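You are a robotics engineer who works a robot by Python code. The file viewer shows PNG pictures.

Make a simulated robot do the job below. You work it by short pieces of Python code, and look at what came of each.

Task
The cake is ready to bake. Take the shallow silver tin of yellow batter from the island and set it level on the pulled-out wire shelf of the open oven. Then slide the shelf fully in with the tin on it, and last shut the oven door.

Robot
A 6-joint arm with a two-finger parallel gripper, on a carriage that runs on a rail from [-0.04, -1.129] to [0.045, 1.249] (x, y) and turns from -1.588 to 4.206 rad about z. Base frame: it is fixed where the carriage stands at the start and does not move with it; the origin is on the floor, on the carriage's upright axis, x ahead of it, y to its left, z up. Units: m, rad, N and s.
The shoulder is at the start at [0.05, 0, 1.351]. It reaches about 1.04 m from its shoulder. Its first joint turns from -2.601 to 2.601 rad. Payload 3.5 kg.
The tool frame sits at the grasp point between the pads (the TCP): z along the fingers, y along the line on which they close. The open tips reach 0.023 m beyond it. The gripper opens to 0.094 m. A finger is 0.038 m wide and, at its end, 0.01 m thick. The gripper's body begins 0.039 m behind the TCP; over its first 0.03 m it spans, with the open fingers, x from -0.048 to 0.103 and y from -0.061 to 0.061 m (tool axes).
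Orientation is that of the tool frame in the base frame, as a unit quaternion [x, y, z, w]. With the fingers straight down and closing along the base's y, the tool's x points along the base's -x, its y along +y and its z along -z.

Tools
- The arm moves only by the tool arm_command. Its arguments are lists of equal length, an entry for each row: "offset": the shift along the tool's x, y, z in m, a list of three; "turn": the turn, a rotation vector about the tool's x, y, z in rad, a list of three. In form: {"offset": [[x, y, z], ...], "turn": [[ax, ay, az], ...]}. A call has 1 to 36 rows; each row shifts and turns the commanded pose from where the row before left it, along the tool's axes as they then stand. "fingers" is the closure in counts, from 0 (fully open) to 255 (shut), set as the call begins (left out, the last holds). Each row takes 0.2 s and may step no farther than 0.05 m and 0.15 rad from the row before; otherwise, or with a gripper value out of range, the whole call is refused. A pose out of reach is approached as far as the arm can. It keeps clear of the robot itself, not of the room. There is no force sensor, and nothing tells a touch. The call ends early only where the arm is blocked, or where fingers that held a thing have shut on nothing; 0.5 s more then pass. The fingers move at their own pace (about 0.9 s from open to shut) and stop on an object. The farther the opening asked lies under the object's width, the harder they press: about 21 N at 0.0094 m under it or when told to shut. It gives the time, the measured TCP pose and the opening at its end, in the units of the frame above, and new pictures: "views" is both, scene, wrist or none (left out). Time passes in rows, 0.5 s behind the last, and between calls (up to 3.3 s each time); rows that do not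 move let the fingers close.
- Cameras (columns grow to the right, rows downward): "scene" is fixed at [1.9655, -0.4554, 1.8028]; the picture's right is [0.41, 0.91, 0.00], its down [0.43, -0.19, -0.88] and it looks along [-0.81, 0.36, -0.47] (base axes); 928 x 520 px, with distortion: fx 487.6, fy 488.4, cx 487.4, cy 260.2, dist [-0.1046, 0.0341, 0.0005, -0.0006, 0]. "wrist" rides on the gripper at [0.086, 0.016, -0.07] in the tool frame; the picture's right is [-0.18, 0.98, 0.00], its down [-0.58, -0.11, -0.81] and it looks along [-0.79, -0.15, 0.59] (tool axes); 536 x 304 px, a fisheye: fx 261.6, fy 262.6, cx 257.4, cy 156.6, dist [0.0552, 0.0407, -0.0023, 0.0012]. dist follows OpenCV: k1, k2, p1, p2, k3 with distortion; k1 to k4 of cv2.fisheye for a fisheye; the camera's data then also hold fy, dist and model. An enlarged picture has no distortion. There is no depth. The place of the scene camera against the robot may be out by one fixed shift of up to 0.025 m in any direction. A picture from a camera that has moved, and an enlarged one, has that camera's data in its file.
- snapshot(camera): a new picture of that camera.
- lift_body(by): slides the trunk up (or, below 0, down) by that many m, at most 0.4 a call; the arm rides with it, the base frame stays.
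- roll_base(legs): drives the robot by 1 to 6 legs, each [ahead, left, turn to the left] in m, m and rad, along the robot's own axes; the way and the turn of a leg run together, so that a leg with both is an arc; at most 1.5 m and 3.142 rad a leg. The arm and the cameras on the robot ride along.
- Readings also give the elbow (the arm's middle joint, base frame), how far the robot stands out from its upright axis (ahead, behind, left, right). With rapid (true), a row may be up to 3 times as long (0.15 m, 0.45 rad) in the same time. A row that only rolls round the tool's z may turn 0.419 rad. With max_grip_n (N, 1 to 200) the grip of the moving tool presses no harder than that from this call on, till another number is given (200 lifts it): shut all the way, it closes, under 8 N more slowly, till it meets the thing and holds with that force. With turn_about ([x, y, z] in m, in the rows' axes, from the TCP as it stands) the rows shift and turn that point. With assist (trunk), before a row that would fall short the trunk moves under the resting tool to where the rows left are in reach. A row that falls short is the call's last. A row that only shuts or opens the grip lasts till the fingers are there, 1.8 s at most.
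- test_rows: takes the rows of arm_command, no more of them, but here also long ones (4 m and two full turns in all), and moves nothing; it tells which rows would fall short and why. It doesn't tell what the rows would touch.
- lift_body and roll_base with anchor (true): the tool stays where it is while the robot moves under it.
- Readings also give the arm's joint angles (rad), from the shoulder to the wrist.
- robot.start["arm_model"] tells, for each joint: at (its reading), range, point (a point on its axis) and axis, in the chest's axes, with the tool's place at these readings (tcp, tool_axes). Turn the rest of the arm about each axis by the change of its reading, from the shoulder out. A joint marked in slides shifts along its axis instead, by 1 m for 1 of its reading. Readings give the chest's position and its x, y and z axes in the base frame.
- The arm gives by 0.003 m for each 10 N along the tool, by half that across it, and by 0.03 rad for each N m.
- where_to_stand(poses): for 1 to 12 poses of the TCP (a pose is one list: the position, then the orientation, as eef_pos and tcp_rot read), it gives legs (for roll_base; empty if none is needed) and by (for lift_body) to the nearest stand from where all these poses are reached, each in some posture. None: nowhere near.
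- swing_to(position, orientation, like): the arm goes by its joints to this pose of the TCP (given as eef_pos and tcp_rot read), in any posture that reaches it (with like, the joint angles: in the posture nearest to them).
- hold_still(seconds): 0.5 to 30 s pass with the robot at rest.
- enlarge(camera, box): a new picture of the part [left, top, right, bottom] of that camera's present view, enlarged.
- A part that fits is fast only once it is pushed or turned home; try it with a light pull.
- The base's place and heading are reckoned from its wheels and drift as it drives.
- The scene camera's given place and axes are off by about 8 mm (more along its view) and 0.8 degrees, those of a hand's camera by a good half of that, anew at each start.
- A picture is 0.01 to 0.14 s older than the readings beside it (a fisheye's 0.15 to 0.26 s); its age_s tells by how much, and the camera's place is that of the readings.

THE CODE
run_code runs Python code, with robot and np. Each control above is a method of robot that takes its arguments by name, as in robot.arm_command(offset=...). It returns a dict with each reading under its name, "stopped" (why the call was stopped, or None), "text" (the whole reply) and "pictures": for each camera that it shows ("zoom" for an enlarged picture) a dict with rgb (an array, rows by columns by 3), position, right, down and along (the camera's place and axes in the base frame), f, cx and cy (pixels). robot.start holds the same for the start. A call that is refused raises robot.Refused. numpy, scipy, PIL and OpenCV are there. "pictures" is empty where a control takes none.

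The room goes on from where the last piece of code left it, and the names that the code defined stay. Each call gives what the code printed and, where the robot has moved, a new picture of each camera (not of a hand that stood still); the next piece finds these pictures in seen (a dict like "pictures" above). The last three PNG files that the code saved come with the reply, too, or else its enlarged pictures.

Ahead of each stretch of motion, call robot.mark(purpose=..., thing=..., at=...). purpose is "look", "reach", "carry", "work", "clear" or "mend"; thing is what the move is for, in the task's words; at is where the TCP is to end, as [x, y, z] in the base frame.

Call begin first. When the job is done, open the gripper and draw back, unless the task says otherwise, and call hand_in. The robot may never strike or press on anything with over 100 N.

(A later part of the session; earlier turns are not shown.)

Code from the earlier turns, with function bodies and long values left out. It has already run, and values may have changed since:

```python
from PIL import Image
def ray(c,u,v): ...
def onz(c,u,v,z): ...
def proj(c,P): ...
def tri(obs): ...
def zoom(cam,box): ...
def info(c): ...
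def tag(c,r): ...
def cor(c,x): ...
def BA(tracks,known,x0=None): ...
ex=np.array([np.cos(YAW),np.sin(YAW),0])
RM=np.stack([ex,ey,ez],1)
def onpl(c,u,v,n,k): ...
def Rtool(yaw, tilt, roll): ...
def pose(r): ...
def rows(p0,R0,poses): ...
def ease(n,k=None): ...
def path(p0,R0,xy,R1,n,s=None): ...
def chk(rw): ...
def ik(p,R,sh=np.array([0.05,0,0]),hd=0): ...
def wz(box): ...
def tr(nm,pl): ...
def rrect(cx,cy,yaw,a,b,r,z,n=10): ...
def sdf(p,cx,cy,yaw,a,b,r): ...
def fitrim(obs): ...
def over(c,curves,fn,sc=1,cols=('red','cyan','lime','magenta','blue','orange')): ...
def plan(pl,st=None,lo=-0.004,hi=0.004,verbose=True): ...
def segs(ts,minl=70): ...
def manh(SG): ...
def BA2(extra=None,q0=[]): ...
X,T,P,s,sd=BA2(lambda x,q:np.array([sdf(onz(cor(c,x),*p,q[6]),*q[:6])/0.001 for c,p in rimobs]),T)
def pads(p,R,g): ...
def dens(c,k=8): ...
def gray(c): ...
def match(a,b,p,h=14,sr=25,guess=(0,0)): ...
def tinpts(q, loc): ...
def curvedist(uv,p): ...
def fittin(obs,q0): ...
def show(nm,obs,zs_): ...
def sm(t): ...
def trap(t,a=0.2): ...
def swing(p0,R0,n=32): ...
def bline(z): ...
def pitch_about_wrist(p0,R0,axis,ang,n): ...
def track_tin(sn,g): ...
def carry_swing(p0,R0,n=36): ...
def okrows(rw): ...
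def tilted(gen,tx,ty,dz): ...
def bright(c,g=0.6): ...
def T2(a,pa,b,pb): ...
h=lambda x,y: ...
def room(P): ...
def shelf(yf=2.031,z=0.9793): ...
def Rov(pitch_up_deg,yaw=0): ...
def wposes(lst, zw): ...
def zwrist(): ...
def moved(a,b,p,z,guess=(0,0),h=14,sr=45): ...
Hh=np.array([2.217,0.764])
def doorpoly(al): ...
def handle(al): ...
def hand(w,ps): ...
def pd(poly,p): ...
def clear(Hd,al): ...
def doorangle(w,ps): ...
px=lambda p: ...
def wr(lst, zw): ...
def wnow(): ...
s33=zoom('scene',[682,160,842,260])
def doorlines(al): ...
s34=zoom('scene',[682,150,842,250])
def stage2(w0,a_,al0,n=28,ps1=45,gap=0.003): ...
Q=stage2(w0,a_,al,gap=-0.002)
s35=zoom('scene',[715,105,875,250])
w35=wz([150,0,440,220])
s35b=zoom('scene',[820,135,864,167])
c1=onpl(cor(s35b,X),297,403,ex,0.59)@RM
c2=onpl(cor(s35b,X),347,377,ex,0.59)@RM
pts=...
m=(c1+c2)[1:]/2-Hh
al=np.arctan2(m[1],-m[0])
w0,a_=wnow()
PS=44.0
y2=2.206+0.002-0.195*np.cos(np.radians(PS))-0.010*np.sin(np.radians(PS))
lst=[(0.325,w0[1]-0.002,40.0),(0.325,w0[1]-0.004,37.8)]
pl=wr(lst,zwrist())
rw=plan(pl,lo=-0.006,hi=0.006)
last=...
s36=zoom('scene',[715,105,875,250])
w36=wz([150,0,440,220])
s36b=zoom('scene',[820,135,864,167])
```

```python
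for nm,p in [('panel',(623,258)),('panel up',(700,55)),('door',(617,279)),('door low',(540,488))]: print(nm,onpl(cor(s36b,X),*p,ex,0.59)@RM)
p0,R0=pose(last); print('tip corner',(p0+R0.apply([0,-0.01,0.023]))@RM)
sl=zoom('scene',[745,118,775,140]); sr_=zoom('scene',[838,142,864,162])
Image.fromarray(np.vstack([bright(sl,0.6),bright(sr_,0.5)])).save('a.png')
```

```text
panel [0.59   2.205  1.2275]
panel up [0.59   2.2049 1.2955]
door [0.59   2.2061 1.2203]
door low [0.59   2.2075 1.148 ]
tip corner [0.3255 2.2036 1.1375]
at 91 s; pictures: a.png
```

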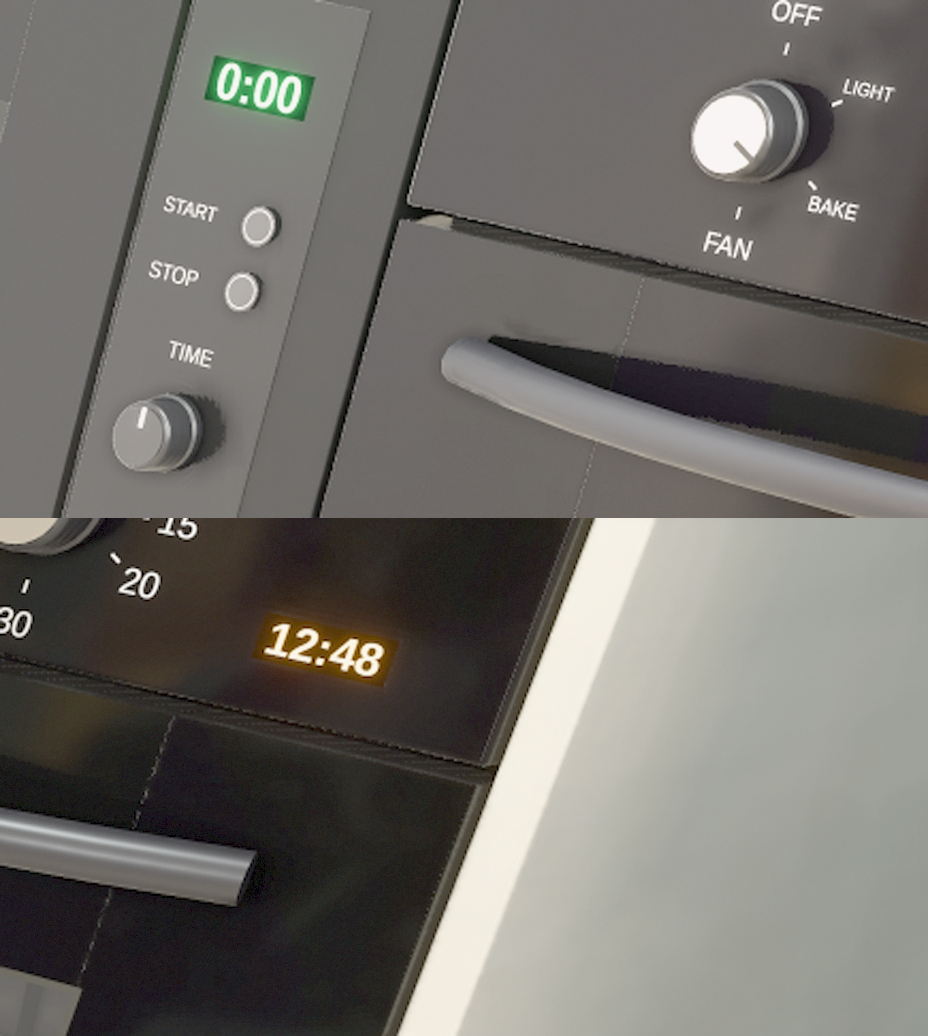

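```python
w0,a_=wnow()
endp=wr([(0.325,1.80,0)],zwrist())[0][0]
robot.mark(purpose='clear',thing='oven door',at=endp.tolist())
rw=plan(wr([(0.325,w0[1]-0.13*t,a_+(22-a_)*t) for t in ease(9)],zwrist()))
if rw:
    last=robot.arm_command(**rw,views='none'); print(last['text']); w0,a_=wnow(); print(w0,a_)
    if w0[1]<1.95:
        rw=plan(wr([(0.325,w0[1]+(1.80-w0[1])*t,a_*(1-t)) for t in ease(9)],zwrist()))
        if rw: last=robot.arm_command(**rw,fingers=0); print(last['text'])
s37=zoom('scene',[715,105,875,250]); s37b=zoom('scene',[820,135,864,167]); print('door handle shift',match(s36b,s37b,(385,372),h=30,sr=20))
s37c=zoom('scene',[80,270,700,470]); s37d=zoom('scene',[230,325,410,450])
Image.fromarray(bright(s37,0.8)).resize((1856,1036),Image.LANCZOS).save('a.png'); Image.fromarray(s37c['rgb']).save('b.png'); Image.fromarray(s37d['rgb']).save('c.png')
```

```text
dz ok: [-1.  -0.5  0.   0.5  1.   1.5  2.   2.5  3.   3.5  4. ]
max step 0.0176 0.058 9
time_s: 92.8
eef_pos: [0.3989, 2.0716, 1.0747]
tcp_rot: [0.011, 0.557, 0.83, 0.014]
finger_gap: 0.0
joint angles: [0.309, 0.0, 0.159, 0.15, 2.313, -0.597, -0.644]
elbow: [0.3458, 1.8279, 1.0085]
joints allow a turn about the tool's z of: [3.665, -2.269]
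trunk travel left (down, up): [-0.535, 0.435]
robot x, y, heading: [0.0411, 1.248, 1.385]
stands out: [0.91, 2.57, 0.234, 0.523]
chest position: [0.0444, 1.2411, 1.0093]
chest axes: [[0.1912, 0.9815, 0.0001], [-0.9815, 0.1912, 0.0], [0.0, -0.0001, 1.0]]
[0.3245 1.9254 1.0095] 22.26731783930112
dz ok: [-2.5 -2.  -1.5 -1.  -0.5  0.   0.5  1.   1.5  2.   2.5]
max step 0.0208 0.06 9
time_s: 94.9
eef_pos: [0.3973, 1.9618, 1.01]
tcp_rot: [0.011, 0.707, 0.707, 0.013]
finger_gap: 0.0937
joint angles: [0.403, 0.0, 0.105, 0.096, 1.567, -0.562, 0.002]
elbow: [0.3314, 1.7071, 1.0105]
joints allow a turn about the tool's z of: [2.967, -2.967]
trunk travel left (down, up): [-0.535, 0.435]
robot x, y, heading: [0.0411, 1.248, 1.385]
stands out: [0.798, 2.57, 0.234, 0.523]
chest position: [0.0458, 1.2419, 1.0108]
chest axes: [[0.1912, 0.9816, 0.0001], [-0.9816, 0.1912, 0.0], [0.0, -0.0001, 1.0]]
door handle shift [0.0021 0.004  0.9994]
at 95 s; pictures: scene, wrist, a.png, b.png, c.png
```

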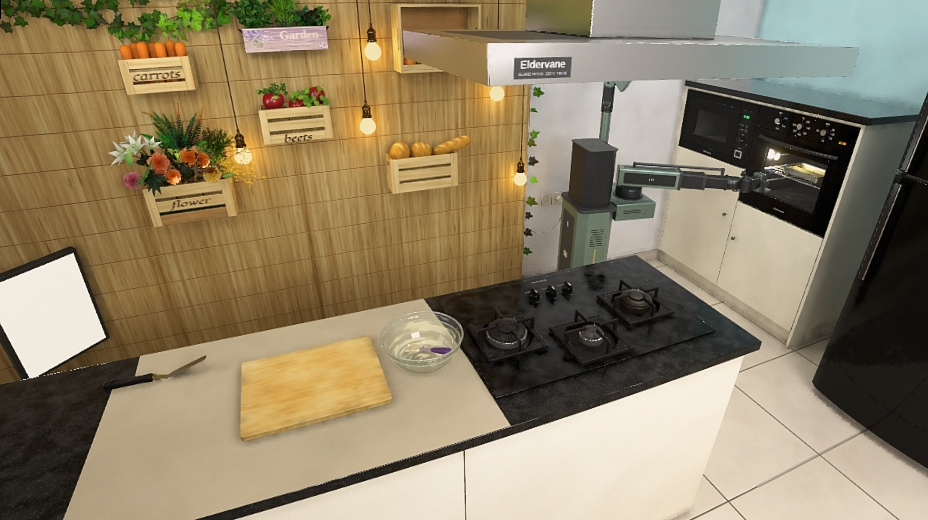

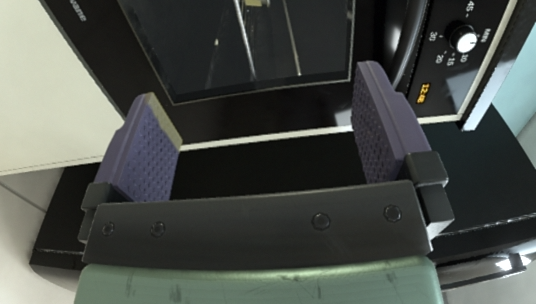

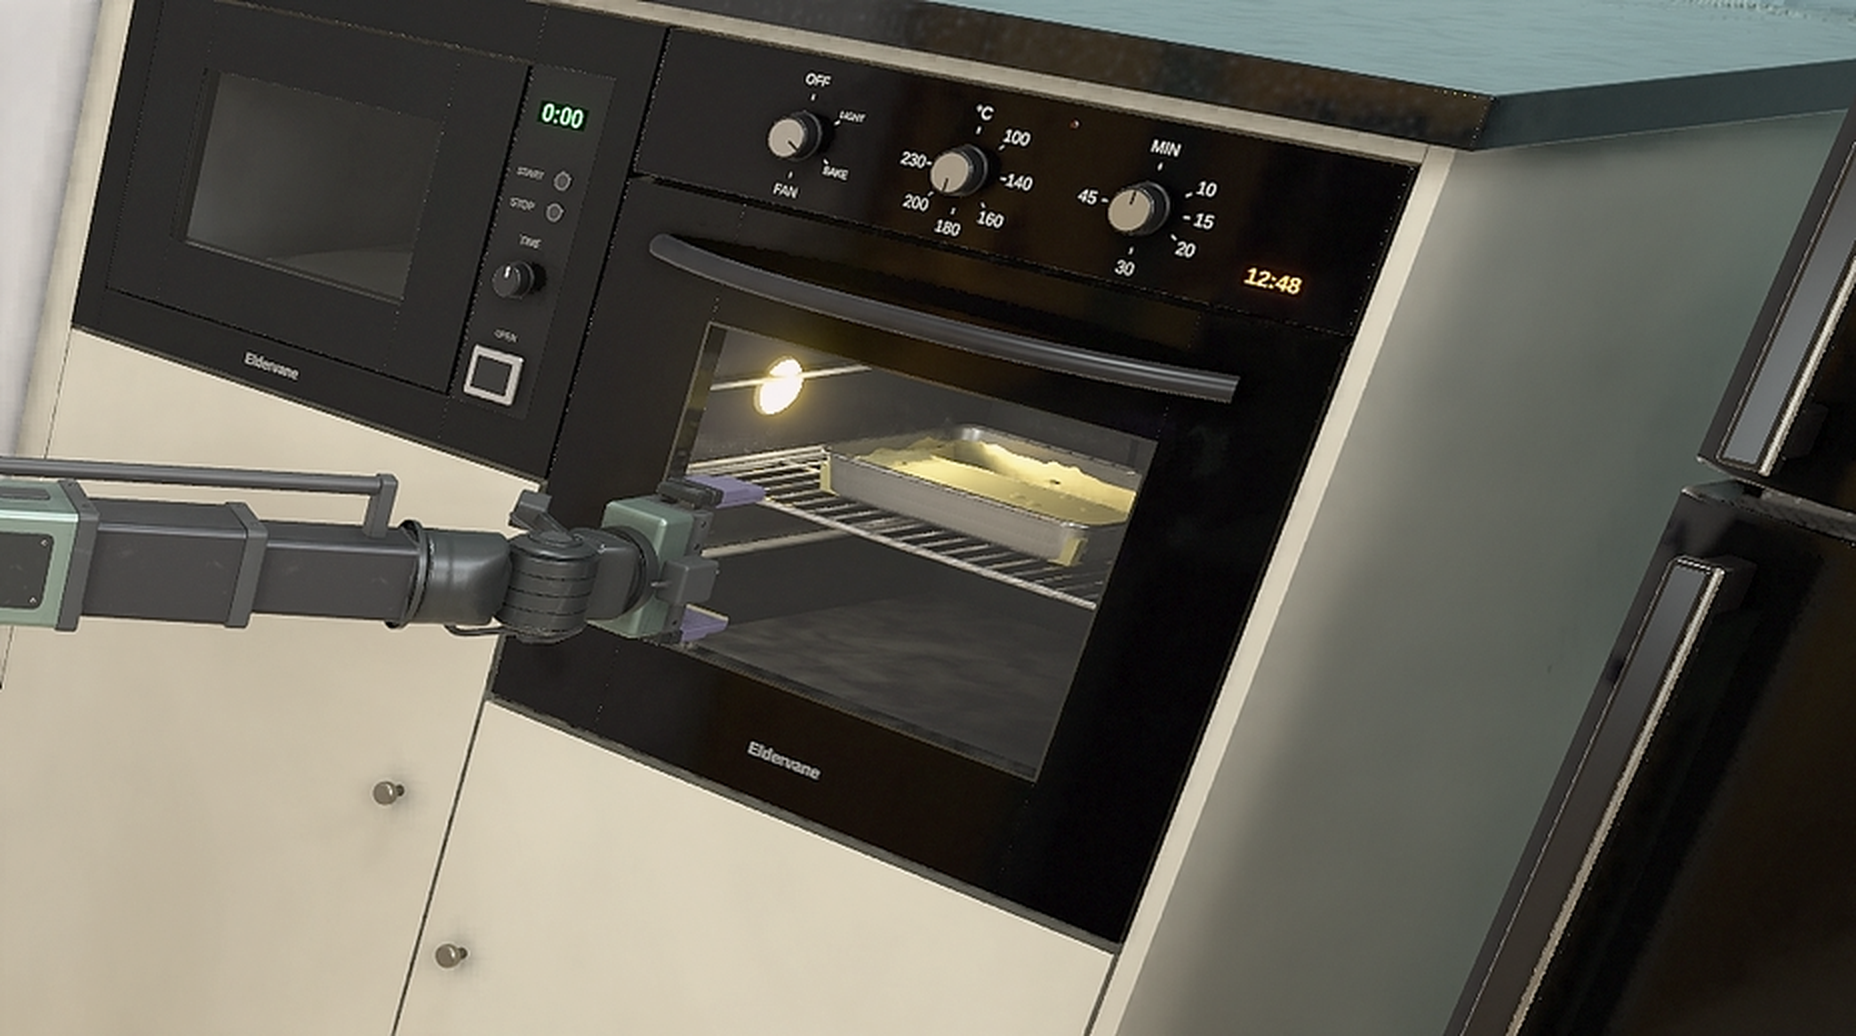

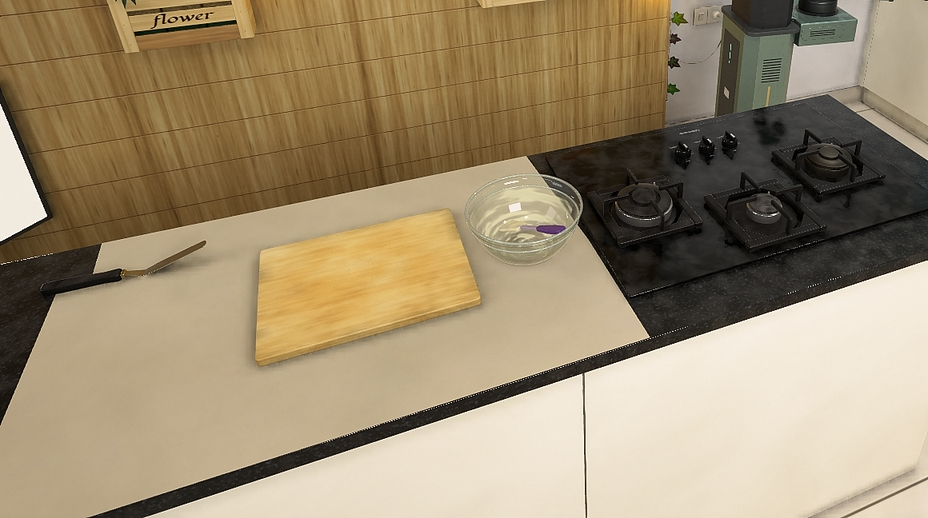

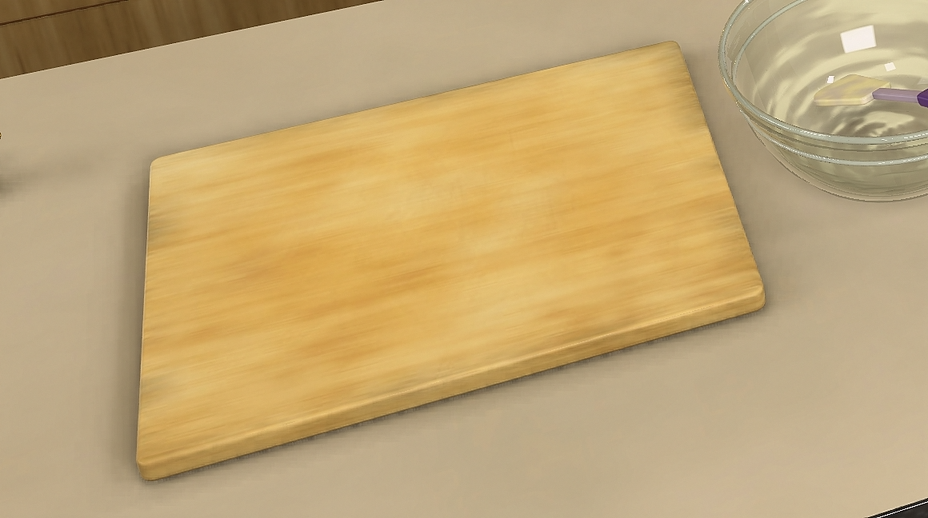

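Request:
hand_in()

```text
Handed in.
```

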